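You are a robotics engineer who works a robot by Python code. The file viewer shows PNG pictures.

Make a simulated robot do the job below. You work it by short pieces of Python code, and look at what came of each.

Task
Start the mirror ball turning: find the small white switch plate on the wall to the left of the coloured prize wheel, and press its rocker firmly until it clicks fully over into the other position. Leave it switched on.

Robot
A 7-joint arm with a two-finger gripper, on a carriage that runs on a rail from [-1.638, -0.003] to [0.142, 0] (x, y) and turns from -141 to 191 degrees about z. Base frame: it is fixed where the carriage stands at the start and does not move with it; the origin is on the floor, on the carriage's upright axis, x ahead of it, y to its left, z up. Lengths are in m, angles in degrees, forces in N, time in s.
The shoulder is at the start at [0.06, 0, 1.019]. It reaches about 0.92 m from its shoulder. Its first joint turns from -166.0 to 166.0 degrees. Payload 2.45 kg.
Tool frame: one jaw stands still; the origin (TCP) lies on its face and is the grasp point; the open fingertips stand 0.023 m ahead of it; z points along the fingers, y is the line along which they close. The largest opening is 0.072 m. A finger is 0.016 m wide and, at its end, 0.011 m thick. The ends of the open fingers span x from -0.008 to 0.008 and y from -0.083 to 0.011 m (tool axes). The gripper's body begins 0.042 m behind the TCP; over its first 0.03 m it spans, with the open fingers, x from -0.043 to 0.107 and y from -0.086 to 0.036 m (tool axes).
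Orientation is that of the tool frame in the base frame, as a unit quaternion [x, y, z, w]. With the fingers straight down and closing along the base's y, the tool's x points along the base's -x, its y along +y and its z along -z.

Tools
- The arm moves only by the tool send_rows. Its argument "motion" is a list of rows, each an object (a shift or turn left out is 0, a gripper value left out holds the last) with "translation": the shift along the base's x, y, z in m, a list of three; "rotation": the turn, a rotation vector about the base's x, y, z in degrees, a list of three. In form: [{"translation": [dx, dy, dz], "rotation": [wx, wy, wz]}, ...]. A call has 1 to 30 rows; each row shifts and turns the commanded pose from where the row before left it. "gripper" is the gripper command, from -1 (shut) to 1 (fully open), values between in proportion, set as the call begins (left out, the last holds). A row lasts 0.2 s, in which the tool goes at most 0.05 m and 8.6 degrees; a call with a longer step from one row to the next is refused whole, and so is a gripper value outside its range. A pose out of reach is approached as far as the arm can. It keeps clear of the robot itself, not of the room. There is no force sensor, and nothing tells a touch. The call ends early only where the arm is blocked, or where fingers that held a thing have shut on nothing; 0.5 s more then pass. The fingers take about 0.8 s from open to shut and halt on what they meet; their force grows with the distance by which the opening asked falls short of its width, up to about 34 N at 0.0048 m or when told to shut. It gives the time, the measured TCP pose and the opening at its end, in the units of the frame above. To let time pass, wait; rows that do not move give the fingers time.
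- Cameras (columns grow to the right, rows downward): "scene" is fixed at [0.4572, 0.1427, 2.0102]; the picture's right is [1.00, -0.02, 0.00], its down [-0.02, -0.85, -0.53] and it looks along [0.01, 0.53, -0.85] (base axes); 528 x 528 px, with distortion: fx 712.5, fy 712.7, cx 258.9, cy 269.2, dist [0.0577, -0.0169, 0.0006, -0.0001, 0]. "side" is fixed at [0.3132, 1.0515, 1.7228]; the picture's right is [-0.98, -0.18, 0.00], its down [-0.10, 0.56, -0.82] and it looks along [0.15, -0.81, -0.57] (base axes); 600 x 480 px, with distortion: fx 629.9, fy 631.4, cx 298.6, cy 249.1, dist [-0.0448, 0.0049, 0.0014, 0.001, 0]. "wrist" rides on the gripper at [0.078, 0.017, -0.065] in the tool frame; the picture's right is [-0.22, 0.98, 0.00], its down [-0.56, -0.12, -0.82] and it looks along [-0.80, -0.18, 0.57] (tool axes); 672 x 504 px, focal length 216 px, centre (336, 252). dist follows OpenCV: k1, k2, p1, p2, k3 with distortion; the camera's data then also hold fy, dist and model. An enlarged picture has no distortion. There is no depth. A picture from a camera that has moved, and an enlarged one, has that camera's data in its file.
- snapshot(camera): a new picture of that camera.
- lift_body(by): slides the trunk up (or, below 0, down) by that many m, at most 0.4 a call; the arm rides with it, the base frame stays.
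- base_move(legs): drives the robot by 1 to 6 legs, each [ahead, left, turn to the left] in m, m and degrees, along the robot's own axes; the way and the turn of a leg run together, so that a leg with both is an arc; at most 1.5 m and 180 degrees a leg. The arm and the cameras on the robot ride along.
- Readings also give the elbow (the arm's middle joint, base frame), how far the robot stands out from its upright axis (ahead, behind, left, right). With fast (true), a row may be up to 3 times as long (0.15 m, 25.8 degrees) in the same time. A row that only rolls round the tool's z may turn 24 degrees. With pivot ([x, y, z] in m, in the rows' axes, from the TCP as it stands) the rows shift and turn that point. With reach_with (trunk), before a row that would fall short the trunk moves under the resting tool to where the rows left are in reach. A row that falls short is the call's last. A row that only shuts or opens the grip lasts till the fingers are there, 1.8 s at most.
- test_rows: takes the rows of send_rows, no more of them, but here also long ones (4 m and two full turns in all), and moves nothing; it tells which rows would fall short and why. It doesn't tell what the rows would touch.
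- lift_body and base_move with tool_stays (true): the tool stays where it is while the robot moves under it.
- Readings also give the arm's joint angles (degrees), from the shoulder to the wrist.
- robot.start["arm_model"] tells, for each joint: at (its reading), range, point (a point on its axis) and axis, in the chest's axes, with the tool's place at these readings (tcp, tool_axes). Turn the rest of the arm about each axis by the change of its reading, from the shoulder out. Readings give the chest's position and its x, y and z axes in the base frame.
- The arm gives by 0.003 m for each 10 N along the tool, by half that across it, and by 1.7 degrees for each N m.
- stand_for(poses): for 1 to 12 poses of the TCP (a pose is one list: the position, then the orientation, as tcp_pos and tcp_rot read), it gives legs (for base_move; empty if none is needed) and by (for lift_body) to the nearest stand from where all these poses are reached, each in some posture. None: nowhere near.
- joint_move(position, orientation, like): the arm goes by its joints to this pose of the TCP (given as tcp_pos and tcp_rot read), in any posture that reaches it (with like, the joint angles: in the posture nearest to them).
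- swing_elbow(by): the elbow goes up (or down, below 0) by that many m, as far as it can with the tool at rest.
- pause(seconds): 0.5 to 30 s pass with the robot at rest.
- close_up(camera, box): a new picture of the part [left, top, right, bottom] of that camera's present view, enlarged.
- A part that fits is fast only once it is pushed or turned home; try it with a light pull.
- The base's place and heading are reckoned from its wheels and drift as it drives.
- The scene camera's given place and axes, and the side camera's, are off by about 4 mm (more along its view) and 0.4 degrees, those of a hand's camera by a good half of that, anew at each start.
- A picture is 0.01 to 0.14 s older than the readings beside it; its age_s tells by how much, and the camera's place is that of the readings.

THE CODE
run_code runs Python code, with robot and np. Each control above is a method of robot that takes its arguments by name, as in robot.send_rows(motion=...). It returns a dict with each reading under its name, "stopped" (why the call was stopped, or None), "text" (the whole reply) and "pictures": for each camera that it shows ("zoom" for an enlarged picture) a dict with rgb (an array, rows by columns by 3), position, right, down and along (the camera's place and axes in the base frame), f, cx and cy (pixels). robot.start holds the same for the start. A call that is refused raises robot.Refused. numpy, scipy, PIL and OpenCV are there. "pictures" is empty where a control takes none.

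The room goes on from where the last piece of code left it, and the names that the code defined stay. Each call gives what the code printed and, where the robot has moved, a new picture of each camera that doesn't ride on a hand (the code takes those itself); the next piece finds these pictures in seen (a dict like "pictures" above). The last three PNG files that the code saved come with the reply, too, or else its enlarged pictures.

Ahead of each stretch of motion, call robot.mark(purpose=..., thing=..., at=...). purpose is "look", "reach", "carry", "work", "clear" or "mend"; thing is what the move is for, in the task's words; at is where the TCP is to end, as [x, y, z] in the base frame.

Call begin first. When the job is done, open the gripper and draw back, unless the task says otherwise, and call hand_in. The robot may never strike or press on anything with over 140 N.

Request:
begin()

```text
The code runs in /workdir/runs/start0.
clock: 0.0
tcp_pos: [0.1973, 0.2649, 1.4267]
tcp_rot: [-0.001, 1.0, 0.0, 0.0]
finger_gap: 0.0719
joint angles: [-47.8, -1.9, 14.2, 64.8, -69.9, 159.8, -8.2]
elbow: [0.0691, 0.0213, 1.4265]
trunk travel left (down, up): [-0.502, 0.088]
robot x, y, heading: [-0.0019, 0.0011, -0.0]
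stands out: [0.352, 1.848, 0.319, 0.219]
chest position: [0.0003, 0.0005, 1.0194]
chest axes: [[1.0, 0.0, 0.0], [0.0, 1.0, 0.0], [0.0, 0.0, 1.0]]
at 0 s; pictures: scene, side
```

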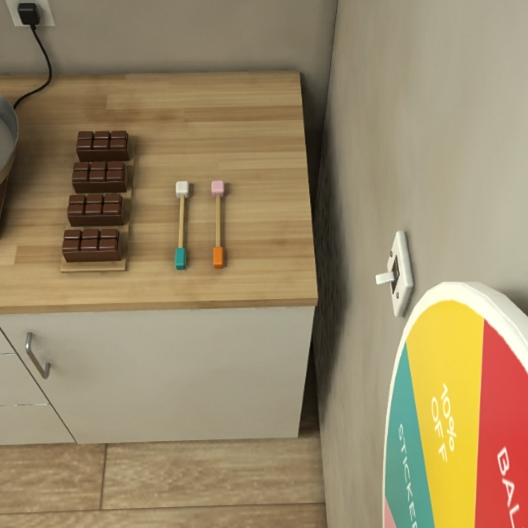

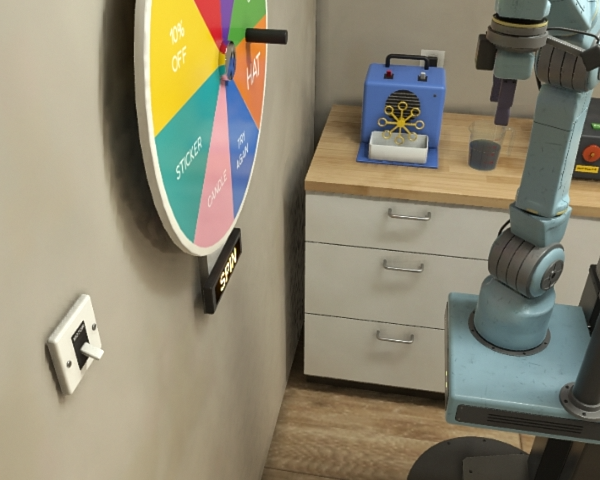

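```python
print(robot.start.keys())
print(robot.start['arm_model'])
for k,v in robot.start['pictures'].items():
    print(k,{a:b for a,b in v.items() if a!='rgb'})
z1=robot.close_up(camera='scene',box=[345,220,455,330])
z2=robot.close_up(camera='side',box=[20,285,140,405])
w=robot.snapshot(camera='wrist')
for z in (z1,z2,w):
    print(z['text'])
    for k,v in z['pictures'].items():
        print(k,v['rgb'].shape,{a:b for a,b in v.items() if a!='rgb'})
from PIL import Image
Image.fromarray(z1['pictures']['zoom']['rgb']).save('z1.png')
Image.fromarray(z2['pictures']['zoom']['rgb']).save('z2.png')
Image.fromarray(w['pictures']['wrist']['rgb']).save('w.png')
```

```text
dict_keys(['stopped', 'text', 'clock', 'tcp_pos', 'tcp_rot', 'finger_gap', 'joint angles', 'elbow', 'trunk travel left (down, up)', 'robot x, y, heading', 'stands out', 'chest position', 'chest axes', 'pictures', 'arm_model'])
{'at': [-47.76, -1.86, 14.22, 64.83, -69.86, 159.77, -8.16], 'range': [[-164.0, 164.0], [-84.0, 118.0], [-147.0, 147.0], [2.0, 147.0], [-164.0, 164.0], [-164.0, 164.0], [-172.0, 172.0]], 'point': [[0.06, 0.0, -0.1684], [0.06, 0.0, 0.0], [0.0573, -0.0029, 0.1217], [0.0691, 0.024, 0.4069], [0.1038, 0.0906, 0.488], [0.1954, 0.2643, 0.588], [0.1954, 0.2644, 0.518]], 'axis': [[0.0, 0.0, -1.0], [-0.7404, 0.6722, 0.0], [-0.0219, -0.0241, 0.9995], [-0.8827, 0.4699, -0.008], [0.4156, 0.7884, 0.4536], [0.1231, 0.8573, -0.5], [0.0001, 0.0002, -1.0]], 'slides': [False, False, False, False, False, False, False], 'tcp': [0.1954, 0.2644, 0.4064], 'tool_axes': [[-1.0, 0.0001, -0.0001], [0.0001, 1.0, 0.0002], [0.0001, 0.0002, -1.0]]}
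scene {'position': array([0.4572, 0.1427, 2.0102]), 'right': array([ 0.9998, -0.0185,  0.    ]), 'down': array([-0.0157, -0.847 , -0.5314]), 'along': array([ 0.0098,  0.5313, -0.8471]), 'f': 712.5, 'cx': 258.9, 'cy': 269.2, 'fy': 712.7, 'dist': array([ 0.0577, -0.0169,  0.0006, -0.0001,  0.    ]), 'model': 'radial', 'age_s': 0.125}
wrist {'position': array([0.1162, 0.281 , 1.4897]), 'right': array([ 2.170e-01,  9.761e-01, -3.000e-04]), 'down': array([ 0.5602, -0.1242,  0.8189]), 'along': array([ 0.7994, -0.1779, -0.5739]), 'f': 216.5, 'cx': 336.0, 'cy': 252.0, 'age_s': 0.122}
side {'position': array([0.3132, 1.0515, 1.7228]), 'right': array([-0.9829, -0.1842,  0.    ]), 'down': array([-0.1044,  0.5572, -0.8238]), 'along': array([ 0.1517, -0.8097, -0.5669]), 'f': 629.9, 'cx': 298.6, 'cy': 249.1, 'fy': 631.4, 'dist': array([-0.0448,  0.0049,  0.0014,  0.001 ,  0.    ]), 'model': 'radial', 'age_s': 0.112}
4.81 times; it has an f, cx and cy of its own
zoom (528, 528, 3) {'position': array([0.4572, 0.1427, 2.0102]), 'right': array([ 0.9998, -0.0185,  0.    ]), 'down': array([-0.0157, -0.847 , -0.5314]), 'along': array([ 0.0098,  0.5313, -0.8471]), 'f': 3424.5, 'cx': -412.1, 'cy': 236.2, 'age_s': 0.125}
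3.95 times; it has an f, cx and cy of its own
zoom (479, 600, 3) {'position': array([0.3132, 1.0515, 1.7228]), 'right': array([-0.9829, -0.1842,  0.    ]), 'down': array([-0.1044,  0.5572, -0.8238]), 'along': array([ 0.1517, -0.8097, -0.5669]), 'f': 2487.6, 'cx': 1171.3, 'cy': -141.8, 'age_s': 0.112}
taken
wrist (504, 672, 3) {'position': array([0.1162, 0.281 , 1.4897]), 'right': array([ 2.170e-01,  9.761e-01, -3.000e-04]), 'down': array([ 0.5602, -0.1242,  0.8189]), 'along': array([ 0.7994, -0.1779, -0.5739]), 'f': 216.5, 'cx': 336.0, 'cy': 252.0, 'age_s': 0.122}
at 0 s; pictures: z1.png, z2.png, w.png
```

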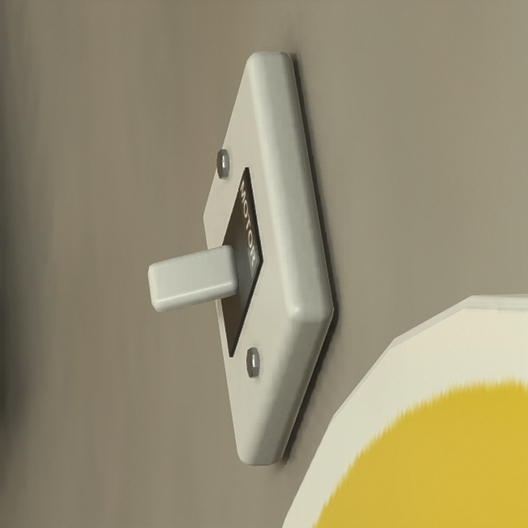

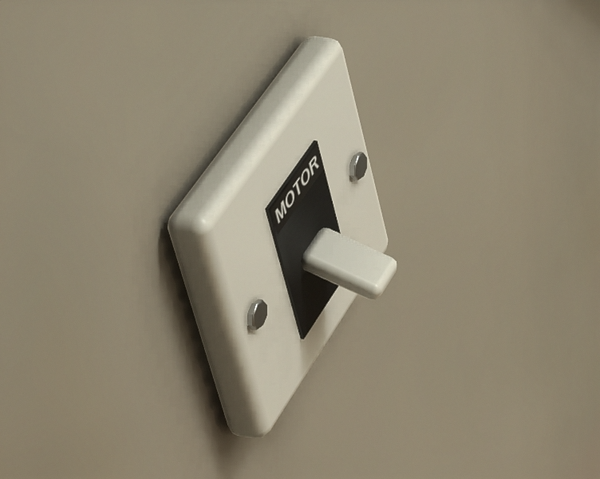

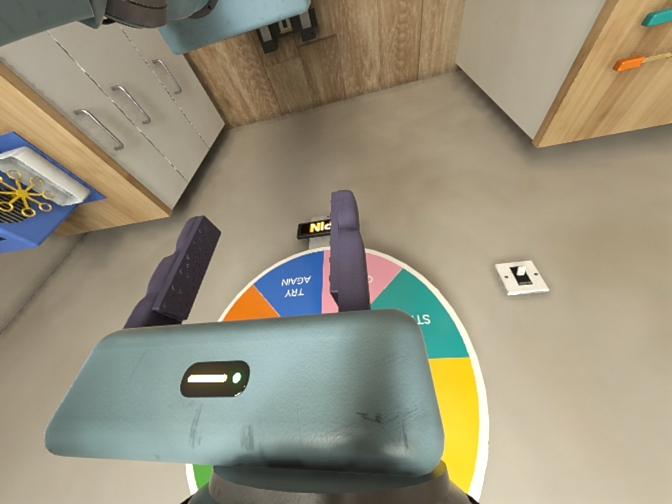

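```python
z1=robot.close_up(camera='scene',box=[352,229,440,317])['pictures']['zoom']
z2=robot.close_up(camera='side',box=[25,290,135,400])['pictures']['zoom']
z3=robot.close_up(camera='wrist',box=[482,247,562,307])['pictures']['zoom']
for n,z in (('z1',z1),('z2',z2),('z3',z3)):
    print(z['rgb'].shape,{a:b for a,b in z.items() if a!='rgb'})
    im=Image.fromarray(z['rgb']); im.resize((im.width*2,im.height*2),Image.BICUBIC).save(n+'.png')
```

```text
(528, 528, 3) {'position': array([0.4572, 0.1427, 2.0102]), 'right': array([ 0.9998, -0.0185,  0.    ]), 'down': array([-0.0157, -0.847 , -0.5314]), 'along': array([ 0.0098,  0.5313, -0.8471]), 'f': 4283.9, 'cx': -558.3, 'cy': 241.1, 'age_s': 0.125}
(479, 600, 3) {'position': array([0.3132, 1.0515, 1.7228]), 'right': array([-0.9829, -0.1842,  0.    ]), 'down': array([-0.1044,  0.5572, -0.8238]), 'along': array([ 0.1517, -0.8097, -0.5669]), 'f': 2713.6, 'cx': 1250.0, 'cy': -176.3, 'age_s': 0.112}
(504, 672, 3) {'position': array([0.1162, 0.281 , 1.4897]), 'right': array([ 2.170e-01,  9.761e-01, -3.000e-04]), 'down': array([ 0.5602, -0.1242,  0.8189]), 'along': array([ 0.7994, -0.1779, -0.5739]), 'f': 1818.7, 'cx': -1226.4, 'cy': 42.0, 'age_s': 0.122}
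at 0 s; pictures: z1.png, z2.png, z3.png
```

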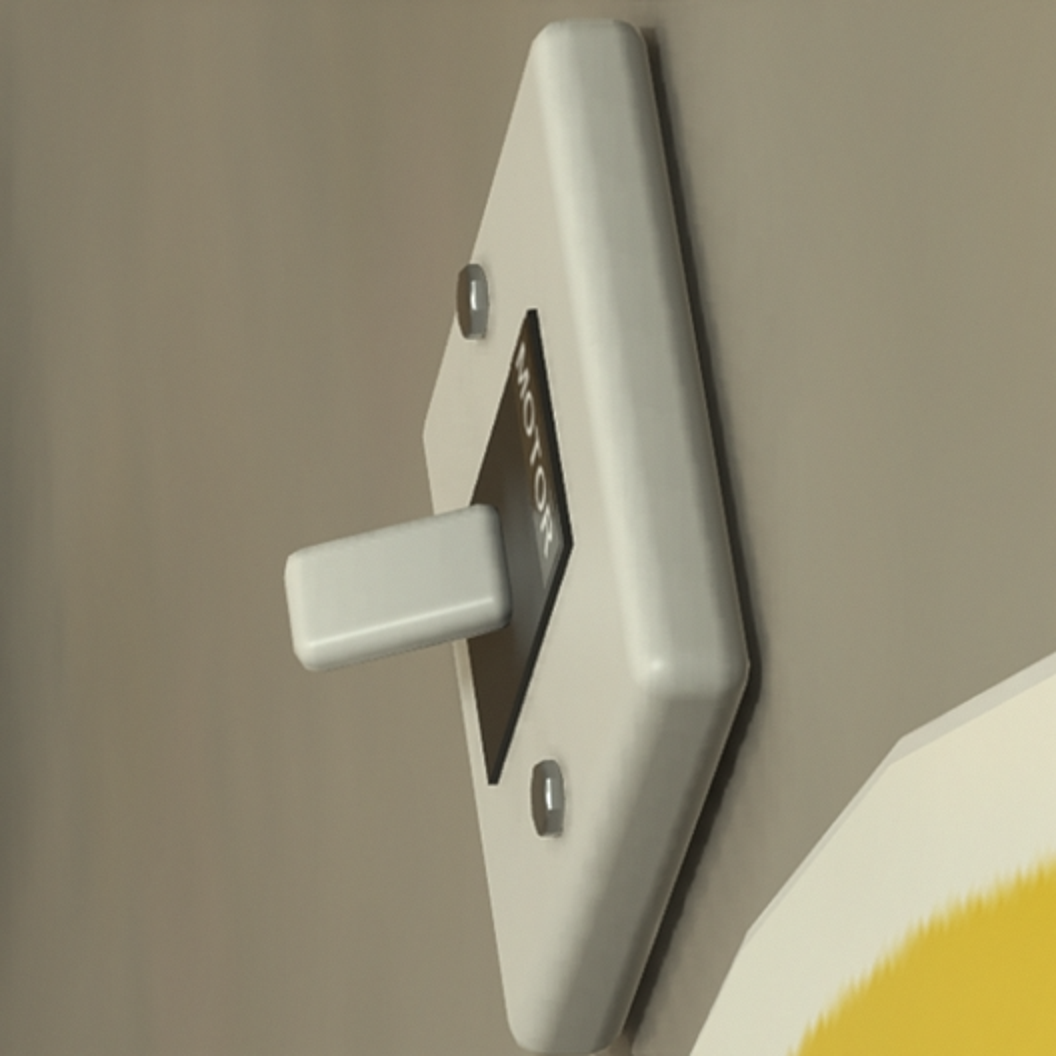

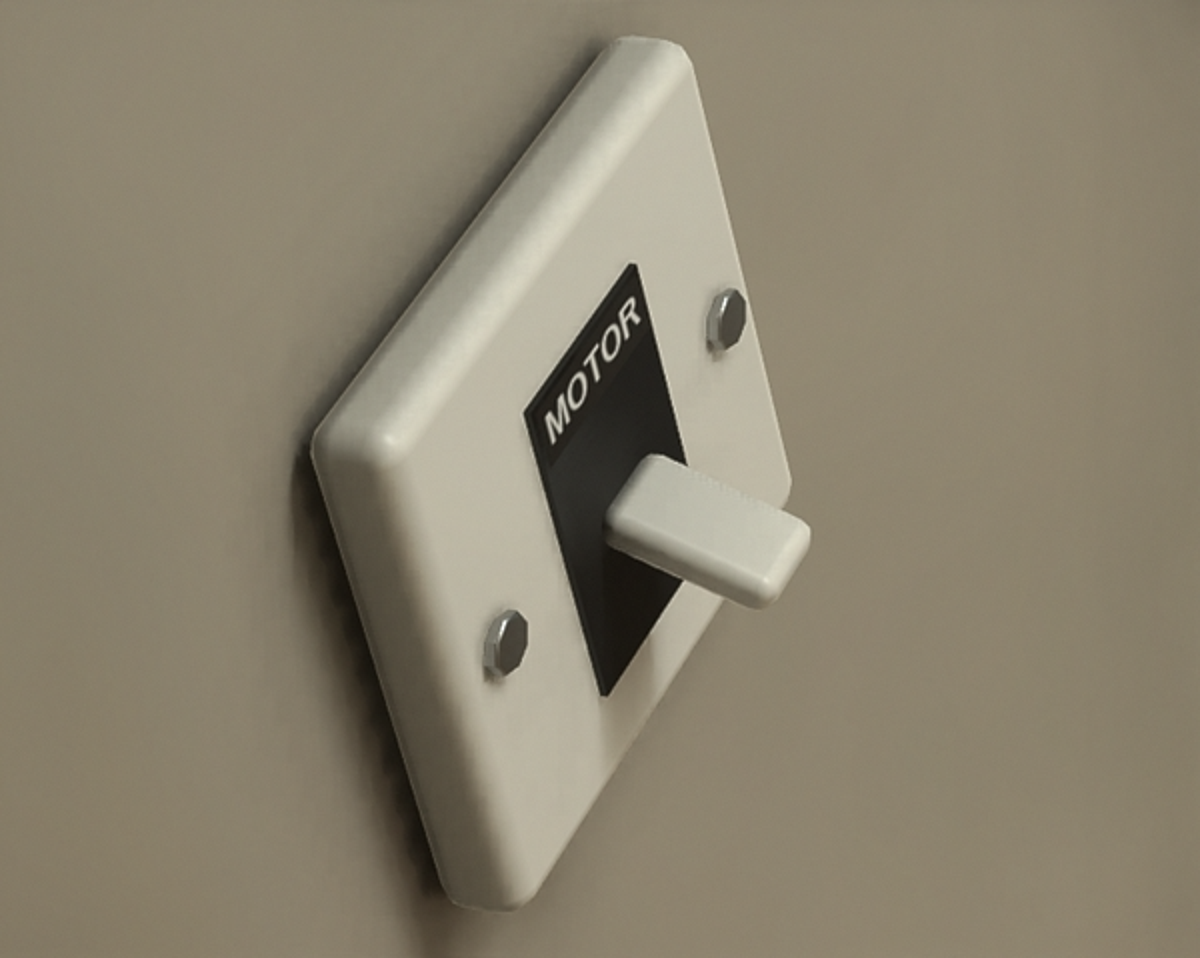

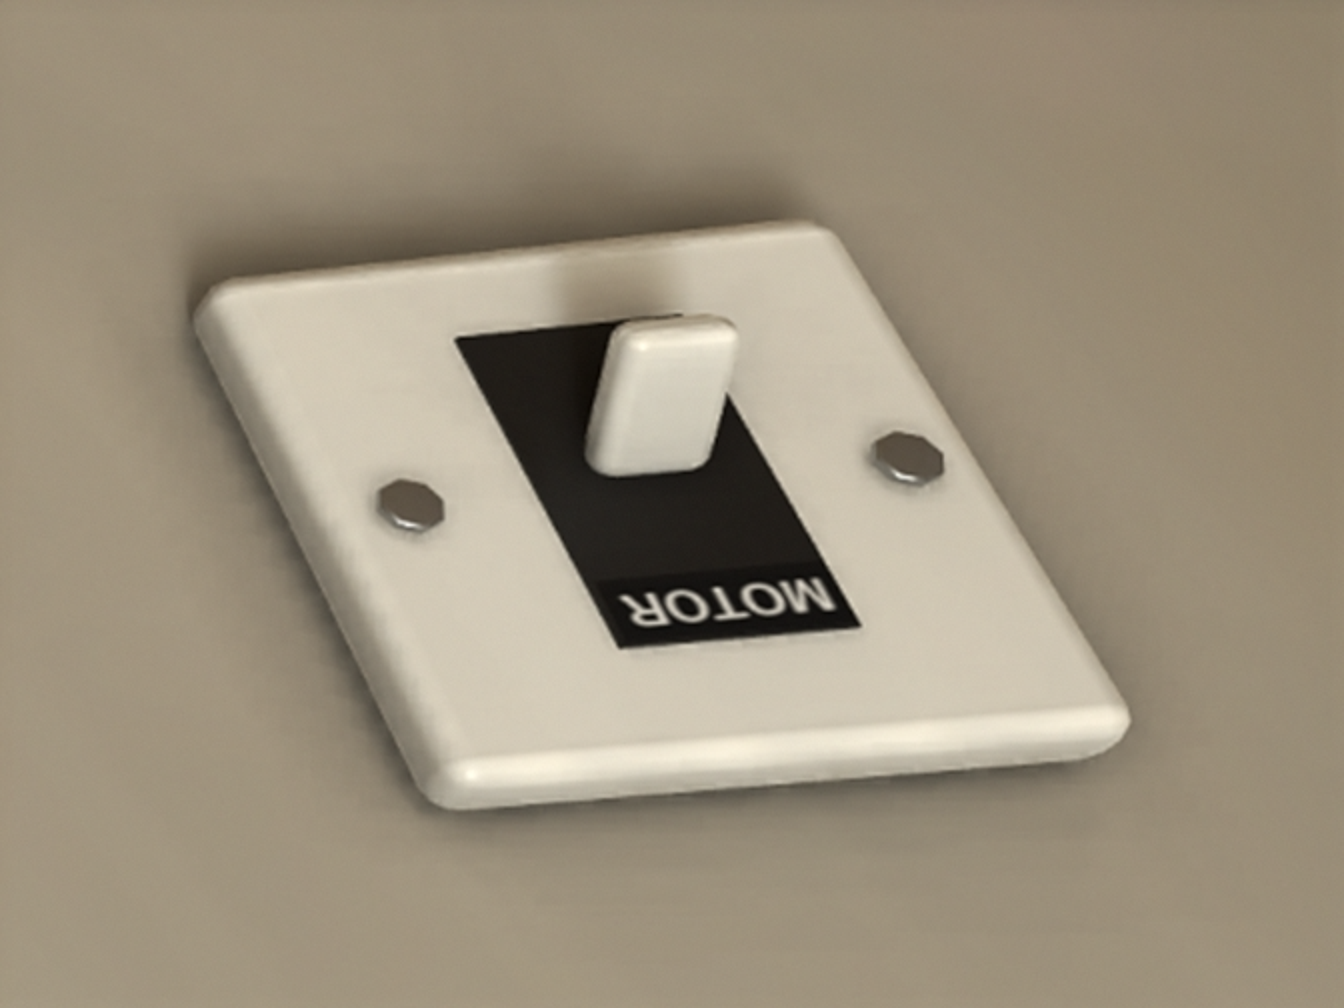

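```python
def ray(c,uv,s=2):
    u,v=uv[0]/s,uv[1]/s
    d=c['along']+c['right']*(u-c['cx'])/c['f']+c['down']*(v-c['cy'])/c.get('fy',c['f'])
    return np.array(c['position']),d/np.linalg.norm(d)
def tri(rs):
    A=np.zeros((3,3));b=np.zeros(3)
    for o,d in rs:
        M=np.eye(3)-np.outer(d,d);A+=M;b+=M@o
    p=np.linalg.solve(A,b)
    return p,[np.round(((np.eye(3)-np.outer(d,d))@(o-p))*1000,1) for o,d in rs]
def proj(c,p,s=1):
    q=np.array(p)-c['position'];z=q@c['along']
    return np.array([c['cx']+c['f']*(q@c['right'])/z,c['cy']+c['f']*(q@c['down'])/z])*s
F={'screwL':[(466,301),(511,641),(910,456)],
'screwR':[(541,798),(732,319),(412,503)],
'blkTL':[(528,310),(530,413),(861,626)],
'blkTR':[(567,545),(636,264),(620,648)],
'blkBR':[(489,783),None,(455,339)],
'blkBL':[None,(607,696),(681,314)],
'tip':[(294,612),(787,568),(680,329)],
'rootTop':[(497,555),(634,490),(652,468)]}
P={}
for k,v in F.items():
    rs=[ray(c,uv) for c,uv in zip((z1,z2,z3),v) if uv]
    p,e=tri(rs);P[k]=p
    print(k,p.round(4),e)
```

```text
screwL [0.6348 0.6332 1.252 ] [array([-1.3,  3.4,  1.9]), array([ 0.9, -0.6,  1.2]), array([ 0.4, -2.8, -3. ])]
screwR [0.6353 0.5732 1.2514] [array([-1.1,  3.3,  1.6]), array([ 0.7, -0.5,  1. ]), array([ 0.4, -2.8, -2.6])]
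blkTL [0.6357 0.6173 1.2748] [array([-1.3,  3.2,  1.8]), array([ 0.7, -0.5,  0.9]), array([ 0.6, -2.8, -2.7])]
blkTR [0.6361 0.5892 1.2746] [array([-1.1,  3.2,  1.7]), array([ 0.5, -0.4,  0.8]), array([ 0.6, -2.8, -2.5])]
blkBR [0.6362 0.59   1.2253] [array([-1.1,  3.3,  1.7]), array([ 1.1, -3.3, -1.7])]
blkBL [0.6378 0.6146 1.2242] [array([ 0.7, -0.4,  0.8]), array([-0.7,  0.4, -0.8])]
tip [0.6155 0.6032 1.2392] [array([-1.6,  3.2,  1.6]), array([ 1.1, -0.4,  1.1]), array([ 0.4, -2.8, -2.7])]
rootTop [0.6347 0.6032 1.2497] [array([-1.1,  3.3,  1.8]), array([ 0.5, -0.4,  0.7]), array([ 0.6, -2.9, -2.5])]
at 0 s; pictures: none, as the robot has not moved
```

```python
from scipy.spatial.transform import Rotation as R
p0=np.array(robot.start['tcp_pos']);R0=R.from_quat(robot.start['tcp_rot'])
def ori(pitch_down,yaw):
    return R.from_euler('z',yaw,degrees=True)*R.from_euler('y',-90+pitch_down,degrees=True)*R.from_quat([0,1,0,0])
for pd,yw in ((0,0),(10,0),(0,15),(0,25)):
    R1=ori(pd,yw)
    rv=np.degrees((R1*R0.inv()).as_rotvec())
    pre=np.array([0.54,0.603,1.215])
    rows=[{'translation':(pre-p0).tolist(),'rotation':rv.tolist()},{'translation':[0.062,0,0]},{'translation':[0,0,0.035]}]
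    r=robot.test_rows(motion=rows);print(pd,yw,r['text'])
    print(robot.stand_for(poses=[[0.54,0.603,1.215]+R1.as_quat().tolist(),[0.605,0.603,1.255]+R1.as_quat().tolist()])['text'])
a=robot.close_up(camera='side',box=[450,30,570,140])['pictures']['zoom']
b=robot.close_up(camera='wrist',box=[130,150,400,350])['pictures']['zoom']
Image.fromarray(a['rgb']).save('a.png');Image.fromarray(b['rgb']).save('b.png')
```

```text
0 0 would fall short: row 3 (row 3: the arm is stretched; short by 0.008 m and 0.0 degrees; the last pose is in reach with the trunk moved by 0.05 m; with reach_with the robot looks for a place from which the rows are in reach)
legs: [[0.1393, 0.0002, 0.0], [0.0, 0.0, 30.0]]
by: 0.0
10 0 would fall short: row 2, 3 (row 2: the arm is stretched; short by 0.007 m and 0.0 degrees; the last pose is in reach with the trunk moved by 0.05 m; with reach_with the robot looks for a place from which the rows are in reach)
legs: [[0.1393, 0.0002, 0.0], [0.0, 0.0, 30.0]]
by: 0.0
0 15 every row is in reach
legs: [[0.1393, 0.0002, 0.0], [0.0, 0.0, 30.0]]
by: 0.0
0 25 every row is in reach
legs: [[0.1393, 0.0002, 0.0]]
by: 0.0
at 0 s; pictures: scene, side, a.png, b.png
```

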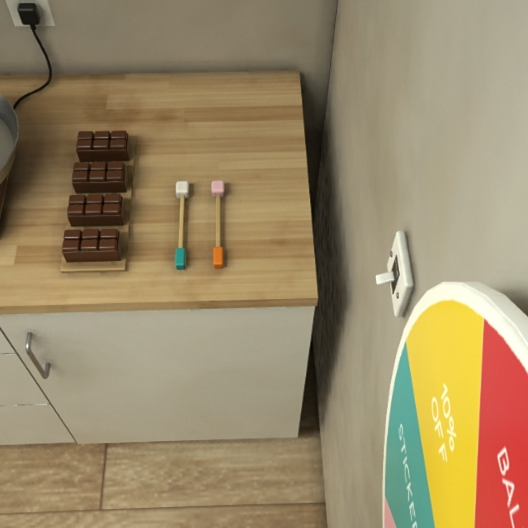

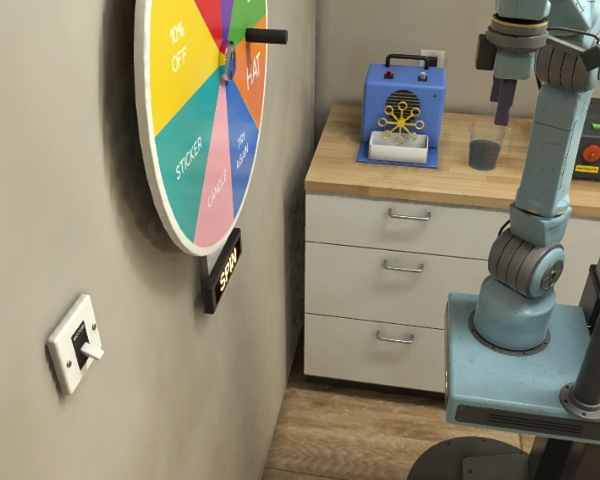

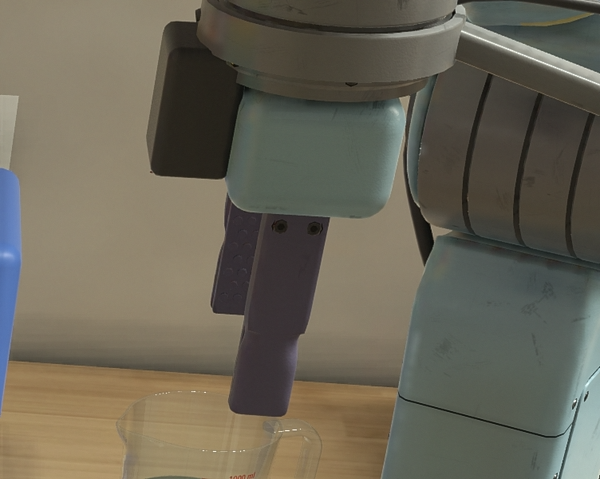

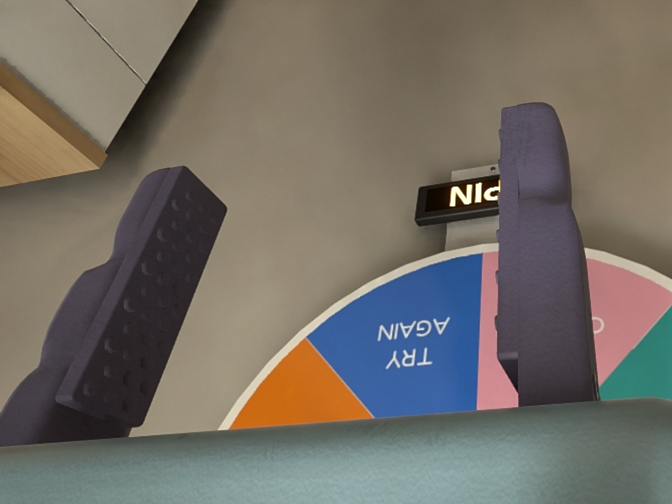

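```python
import cv2
S=robot.start['pictures']
def rayd(c,uv):
    if 'dist' in c:
        K=np.array([[c['f'],0,c['cx']],[0,c['fy'],c['cy']],[0,0,1]])
        n=cv2.undistortPoints(np.array([[uv]],float),K,c['dist'])[0,0]
        d=c['along']+c['right']*n[0]+c['down']*n[1]
        return c['position'],d/np.linalg.norm(d)
    return ray(c,uv,1)
print('yellow/teal rim',tri([rayd(S['scene'],(407,344)),rayd(S['side'],(156,137)),rayd(S['wrist'],(469,357))]))
print('teal/pink rim',tri([rayd(S['scene'],(386,497)),rayd(S['side'],(195,244)),rayd(S['wrist'],(403,268))]))
print('counter corner',tri([rayd(S['scene'],(318,298)),rayd(S['wrist'],(538,148))]))
for pd,yw in ((0,15),(-8,15),(0,20),(-8,20)):
    R1=ori(pd,yw)
    rv=np.degrees((R1*R0.inv()).as_rotvec())
    pre=np.array([0.54,0.59,1.215])
    rows=[{'translation':(pre-p0).tolist(),'rotation':rv.tolist()},{'translation':[0.064,0.007,0]},{'translation':[0,0,0.035]},{'translation':[0.04,0.045,0.017]}]
    r=robot.test_rows(motion=rows);print(pd,yw,r['text'])
# finger check in the pictures
for nm,t in (('fixed tip +x',[0.008,0.011,0.023]),('fixed tip -x',[-0.008,0.011,0.023]),('fixed in +x',[0.008,0,0.023]),('mov in +x',[0.008,-0.072,0.023]),('mov in -x',[-0.008,-0.072,0.023])):
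    q=p0+R0.apply(t);print(nm,proj(a,q).round(),proj(b,q).round())
```

```text
yellow/teal rim (array([0.5975006 , 0.42715344, 1.42015864]), [array([0.2, 1.9, 1. ]), array([-0.5, -0.3,  0.2]), array([ 0.3, -1.6, -1.2])])
teal/pink rim (array([0.59822099, 0.34354349, 1.21719469]), [array([0.9, 1.6, 0.6]), array([-1. , -0.1, -0.4]), array([ 0.1, -1.5, -0.1])])
counter corner (array([0.57781693, 0.78396775, 0.88024195]), [array([-1. ,  2.6,  1.4]), array([ 1. , -2.6, -1.4])])
0 15 would fall short: row 4 (row 4: the arm is stretched; short by 0.029 m and 0.0 degrees; no clear posture reaches the last pose from here; with reach_with the robot looks for a place from which the rows are in reach)
-8 15 would fall short: row 4 (row 4: the arm is stretched; short by 0.024 m and 0.0 degrees; no clear posture reaches the last pose from here; with reach_with the robot looks for a place from which the rows are in reach)
0 20 would fall short: row 4 (row 4: the arm is stretched; short by 0.02 m and 0.0 degrees; no clear posture reaches the last pose from here; with reach_with the robot looks for a place from which the rows are in reach)
-8 20 would fall short: row 4 (row 4: the arm is stretched; short by 0.015 m and 0.0 degrees; the last pose is in reach with the trunk moved by 0.05 m; with reach_with the robot looks for a place from which the rows are in reach)
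fixed tip +x [289. 413.] [567. 114.]
fixed tip -x [234. 409.] [577. 169.]
fixed in +x [286. 399.] [513. 123.]
mov in +x [266. 310.] [207. 177.]
mov in -x [215. 307.] [250. 219.]
at 0 s; pictures: scene, side
```

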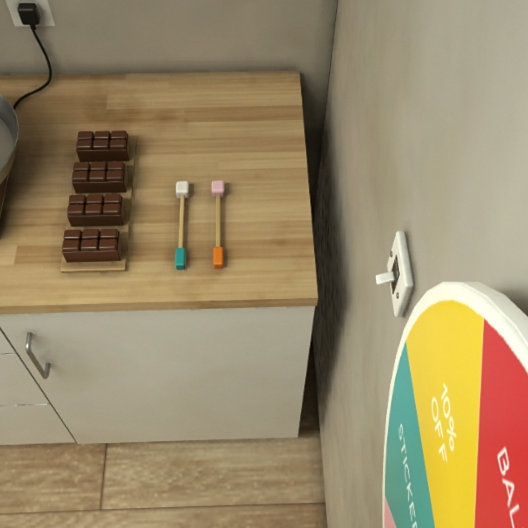

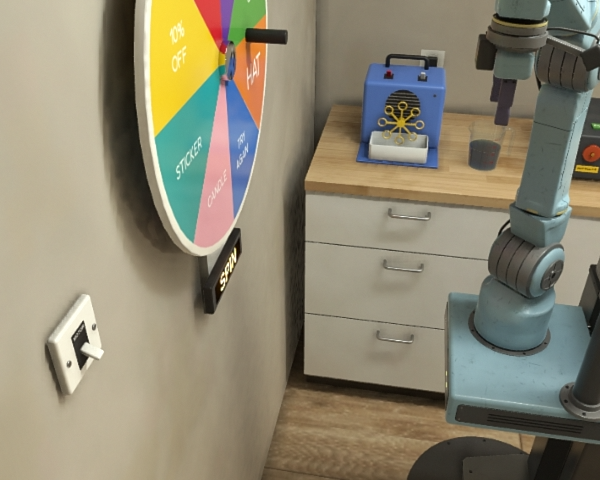

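```python
def ease(n,k=3):
    w=np.ones(n)
    for i in range(min(k,n//2)):
        w[i]=w[-1-i]=(i+1)/(k+1)
    return w/w.sum()
def rows_to(dp,rv,n,k=3):
    return [{'translation':(np.array(dp)*s).tolist(),'rotation':(np.array(rv)*s).tolist()} for s in ease(n,k)]
R1=ori(0,20)
pre=np.array([0.560,0.582,1.2195])
rows=rows_to(pre-p0,np.degrees((R1*R0.inv()).as_rotvec()),15)
t=robot.test_rows(motion=rows);print(t['text'])
if 'every row' in t['text']:
    robot.mark(purpose='reach',thing='rocker of the white switch plate',at=pre.tolist())
    r=robot.send_rows(motion=rows,gripper=-1);print(r['text'])
    y1=robot.close_up(camera='scene',box=[310,215,430,335])['pictures']['zoom']
    y2=robot.close_up(camera='side',box=[35,285,185,405])['pictures']['zoom']
    y3=robot.snapshot(camera='wrist')['pictures']['wrist']
    for n,z in (('z1',y1),('z2',y2),('z3',y3)):
        im=Image.fromarray(z['rgb']); im.resize((im.width*2,im.height*2),Image.BICUBIC).save(n+'.png')
```

```text
every row is in reach
clock: 3.5
tcp_pos: [0.5558, 0.5813, 1.2157]
tcp_rot: [-0.123, 0.697, 0.127, 0.695]
finger_gap: 0.0
joint angles: [-57.8, 41.1, 0.1, 70.3, -128.3, 49.4, 109.9]
elbow: [0.2186, 0.2512, 1.2986]
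joints allow a turn about the tool's z of: [90.0, -300.0]
trunk travel left (down, up): [-0.502, 0.088]
robot x, y, heading: [-0.0019, 0.0011, -0.0]
stands out: [0.581, 1.848, 0.599, 0.219]
chest position: [0.0002, 0.0004, 1.0194]
chest axes: [[1.0, 0.0, 0.0001], [0.0, 1.0, 0.0001], [-0.0001, -0.0001, 1.0]]
at 4 s; pictures: scene, side, z1.png, z2.png, z3.png
```

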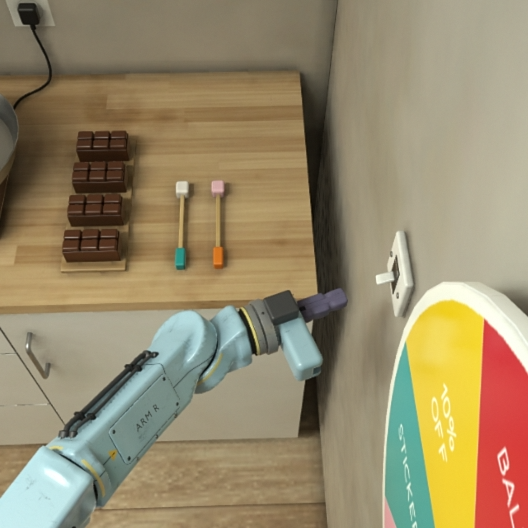

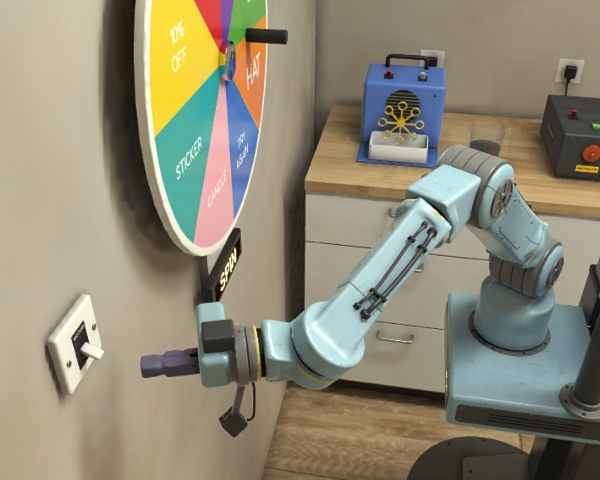

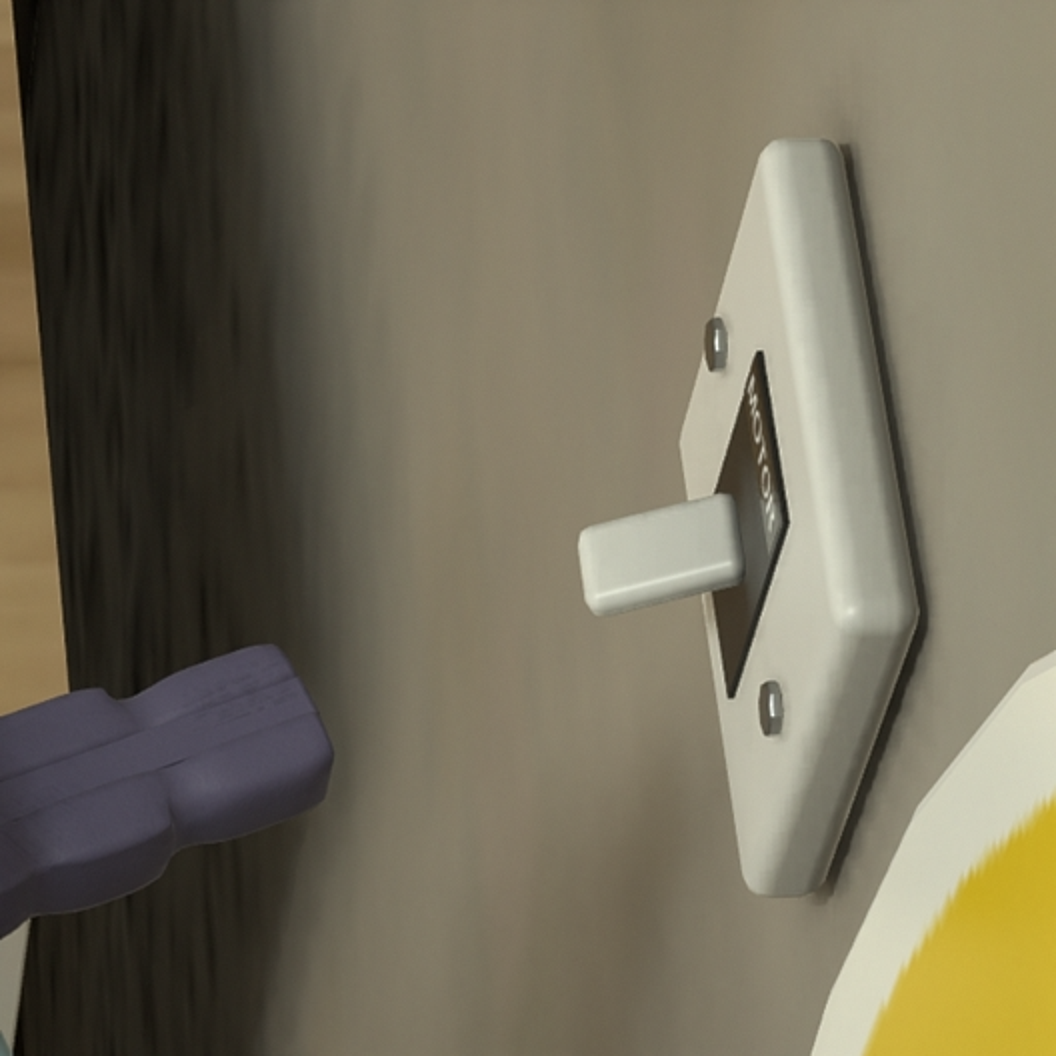

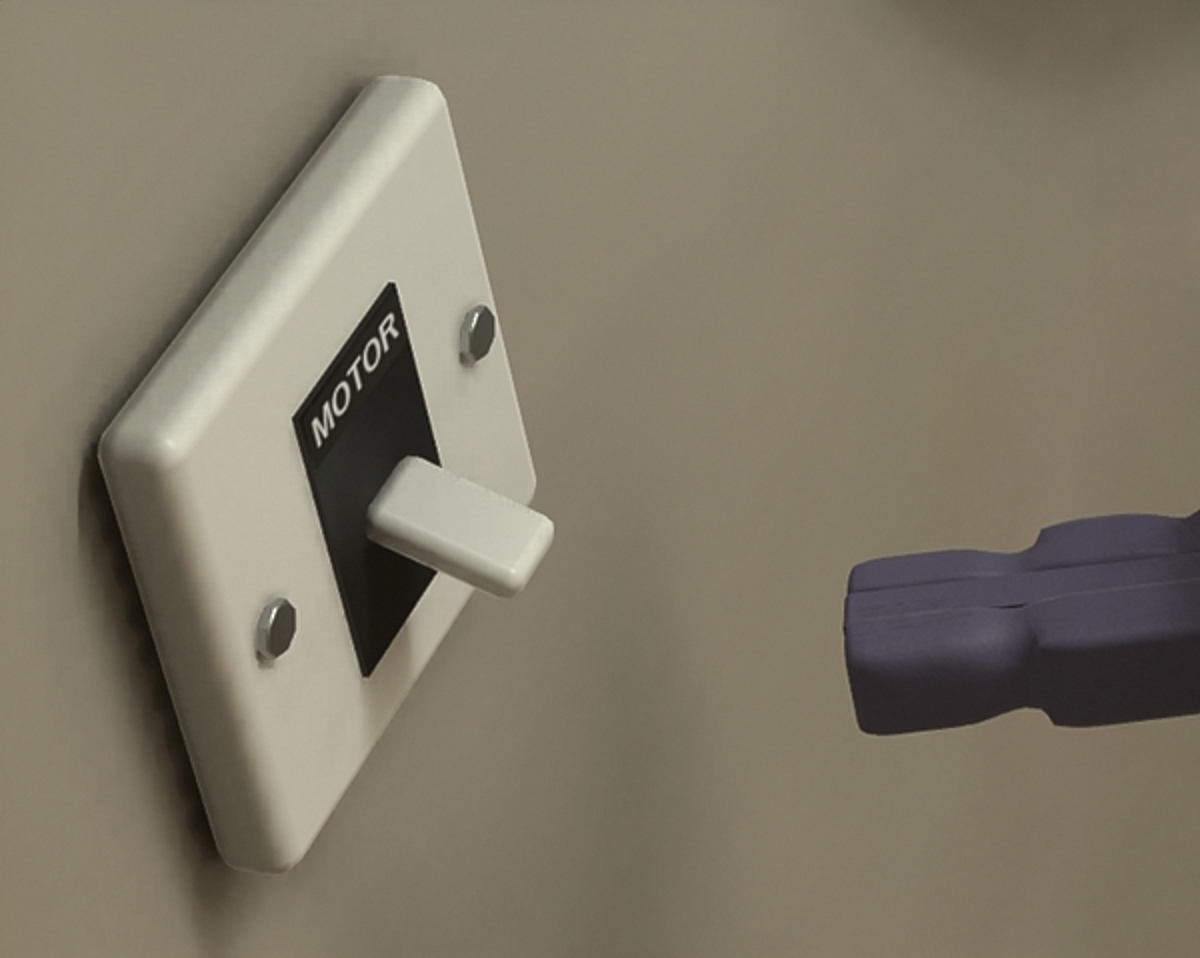

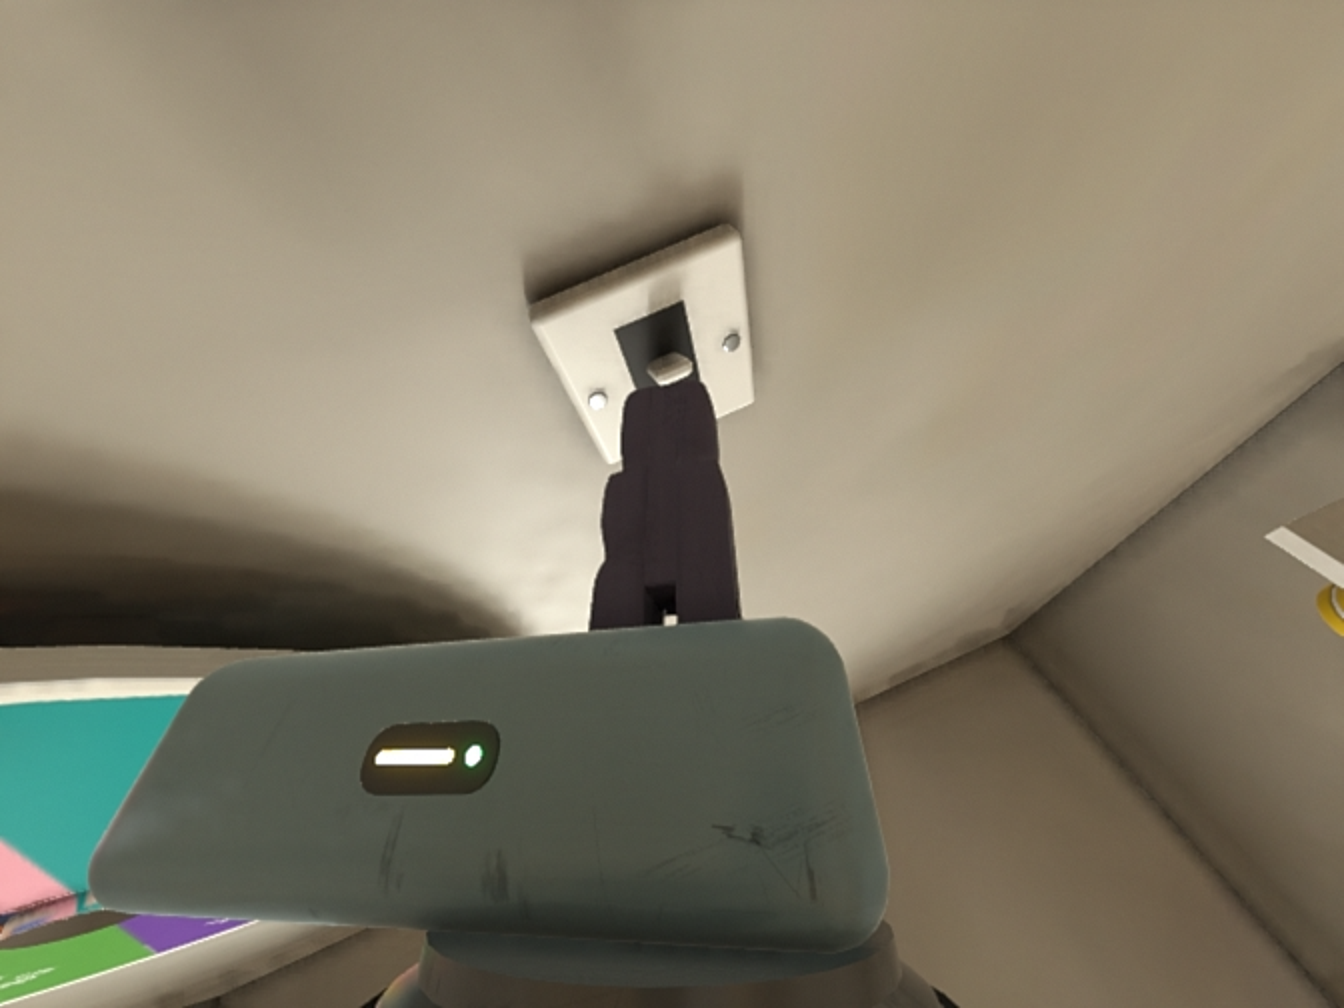

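```python
ft,e=tri([ray(y1,(306,693)),ray(y2,(847,609))]);print('finger top end',ft.round(4),e)
lt,e=tri([ray(y1,(586,572)),ray(y2,(533,560))]);print('lever tip',lt.round(4),e)
for k in ('screwL','screwR','blkTL','blkTR','tip','rootTop'):
    print(k,tri([ray(z1,F[k][0]),ray(z2,F[k][1])])[0].round(4))
pc=np.array(r['tcp_pos']);Rc=R.from_quat(r['tcp_rot'])
print('by readings',pc+Rc.apply([-0.008,0,0.023]))
print(y3['position'],pc+Rc.apply([0.078,0.017,-0.065]))
for k in ('screwL','screwR','tip','blkBR','blkBL'):print(k,proj(y3,P[k],2).round())
print('finger',proj(y3,pc+Rc.apply([0.008,0,0.023]),2))
```

```text
finger top end [0.5748 0.5939 1.2297] [array([-0.9, -0.2, -0.3]), array([0.9, 0.2, 0.3])]
lever tip [0.6141 0.6054 1.243 ] [array([-0.5, -0.1, -0.2]), array([0.5, 0.1, 0.2])]
screwL [0.6333 0.6353 1.2561]
screwR [0.634  0.5754 1.255 ]
blkTL [0.6342 0.6194 1.2784]
blkTR [0.6347 0.5914 1.278 ]
tip [0.6141 0.6054 1.243 ]
rootTop [0.6332 0.6055 1.2532]
by readings [0.57739281 0.58926291 1.22365881]
[0.4872 0.574  1.1392] [0.48865194 0.57501415 1.13792066]
screwL [742. 343.]
screwR [609. 398.]
tip [687. 371.]
blkBR [627. 325.]
blkBL [686. 294.]
finger [667.07822817 373.57902298]
at 4 s; pictures: none, as the robot has not moved
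```

```python
def looks():
    global y1,y2,y3
    y1=robot.close_up(camera='scene',box=[310,215,430,335])['pictures']['zoom']
    y2=robot.close_up(camera='side',box=[35,285,185,405])['pictures']['zoom']
    y3=robot.close_up(camera='wrist',box=[216,120,456,300])['pictures']['zoom']
    for n,z in (('z1',y1),('z2',y2),('z3',y3)):
        im=Image.fromarray(z['rgb']); im.resize((im.width*2,im.height*2),Image.BICUBIC).save(n+'.png')
d=np.array([0.0495,0.0125,0.002])
robot.mark(purpose='reach',thing='rocker of the white switch plate',at=(pc+d).tolist())
r=robot.send_rows(motion=rows_to(d,[0,0,0],5,2));print(r['text'])
looks()
```

```text
clock: 4.8
tcp_pos: [0.6076, 0.5944, 1.2203]
tcp_rot: [-0.122, 0.697, 0.124, 0.695]
finger_gap: 0.0
joint angles: [-53.9, 48.0, 1.6, 56.1, -121.5, 43.5, 102.4]
elbow: [0.2543, 0.2678, 1.2599]
joints allow a turn about the tool's z of: [100.0, -280.0]
trunk travel left (down, up): [-0.502, 0.088]
robot x, y, heading: [-0.0019, 0.0011, -0.0]
stands out: [0.633, 1.848, 0.612, 0.218]
chest position: [0.0004, 0.0006, 1.0194]
chest axes: [[1.0, 0.0, -0.0001], [0.0, 1.0, -0.0001], [0.0001, 0.0001, 1.0]]
at 5 s; pictures: scene, side, z1.png, z2.png, z3.png
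```

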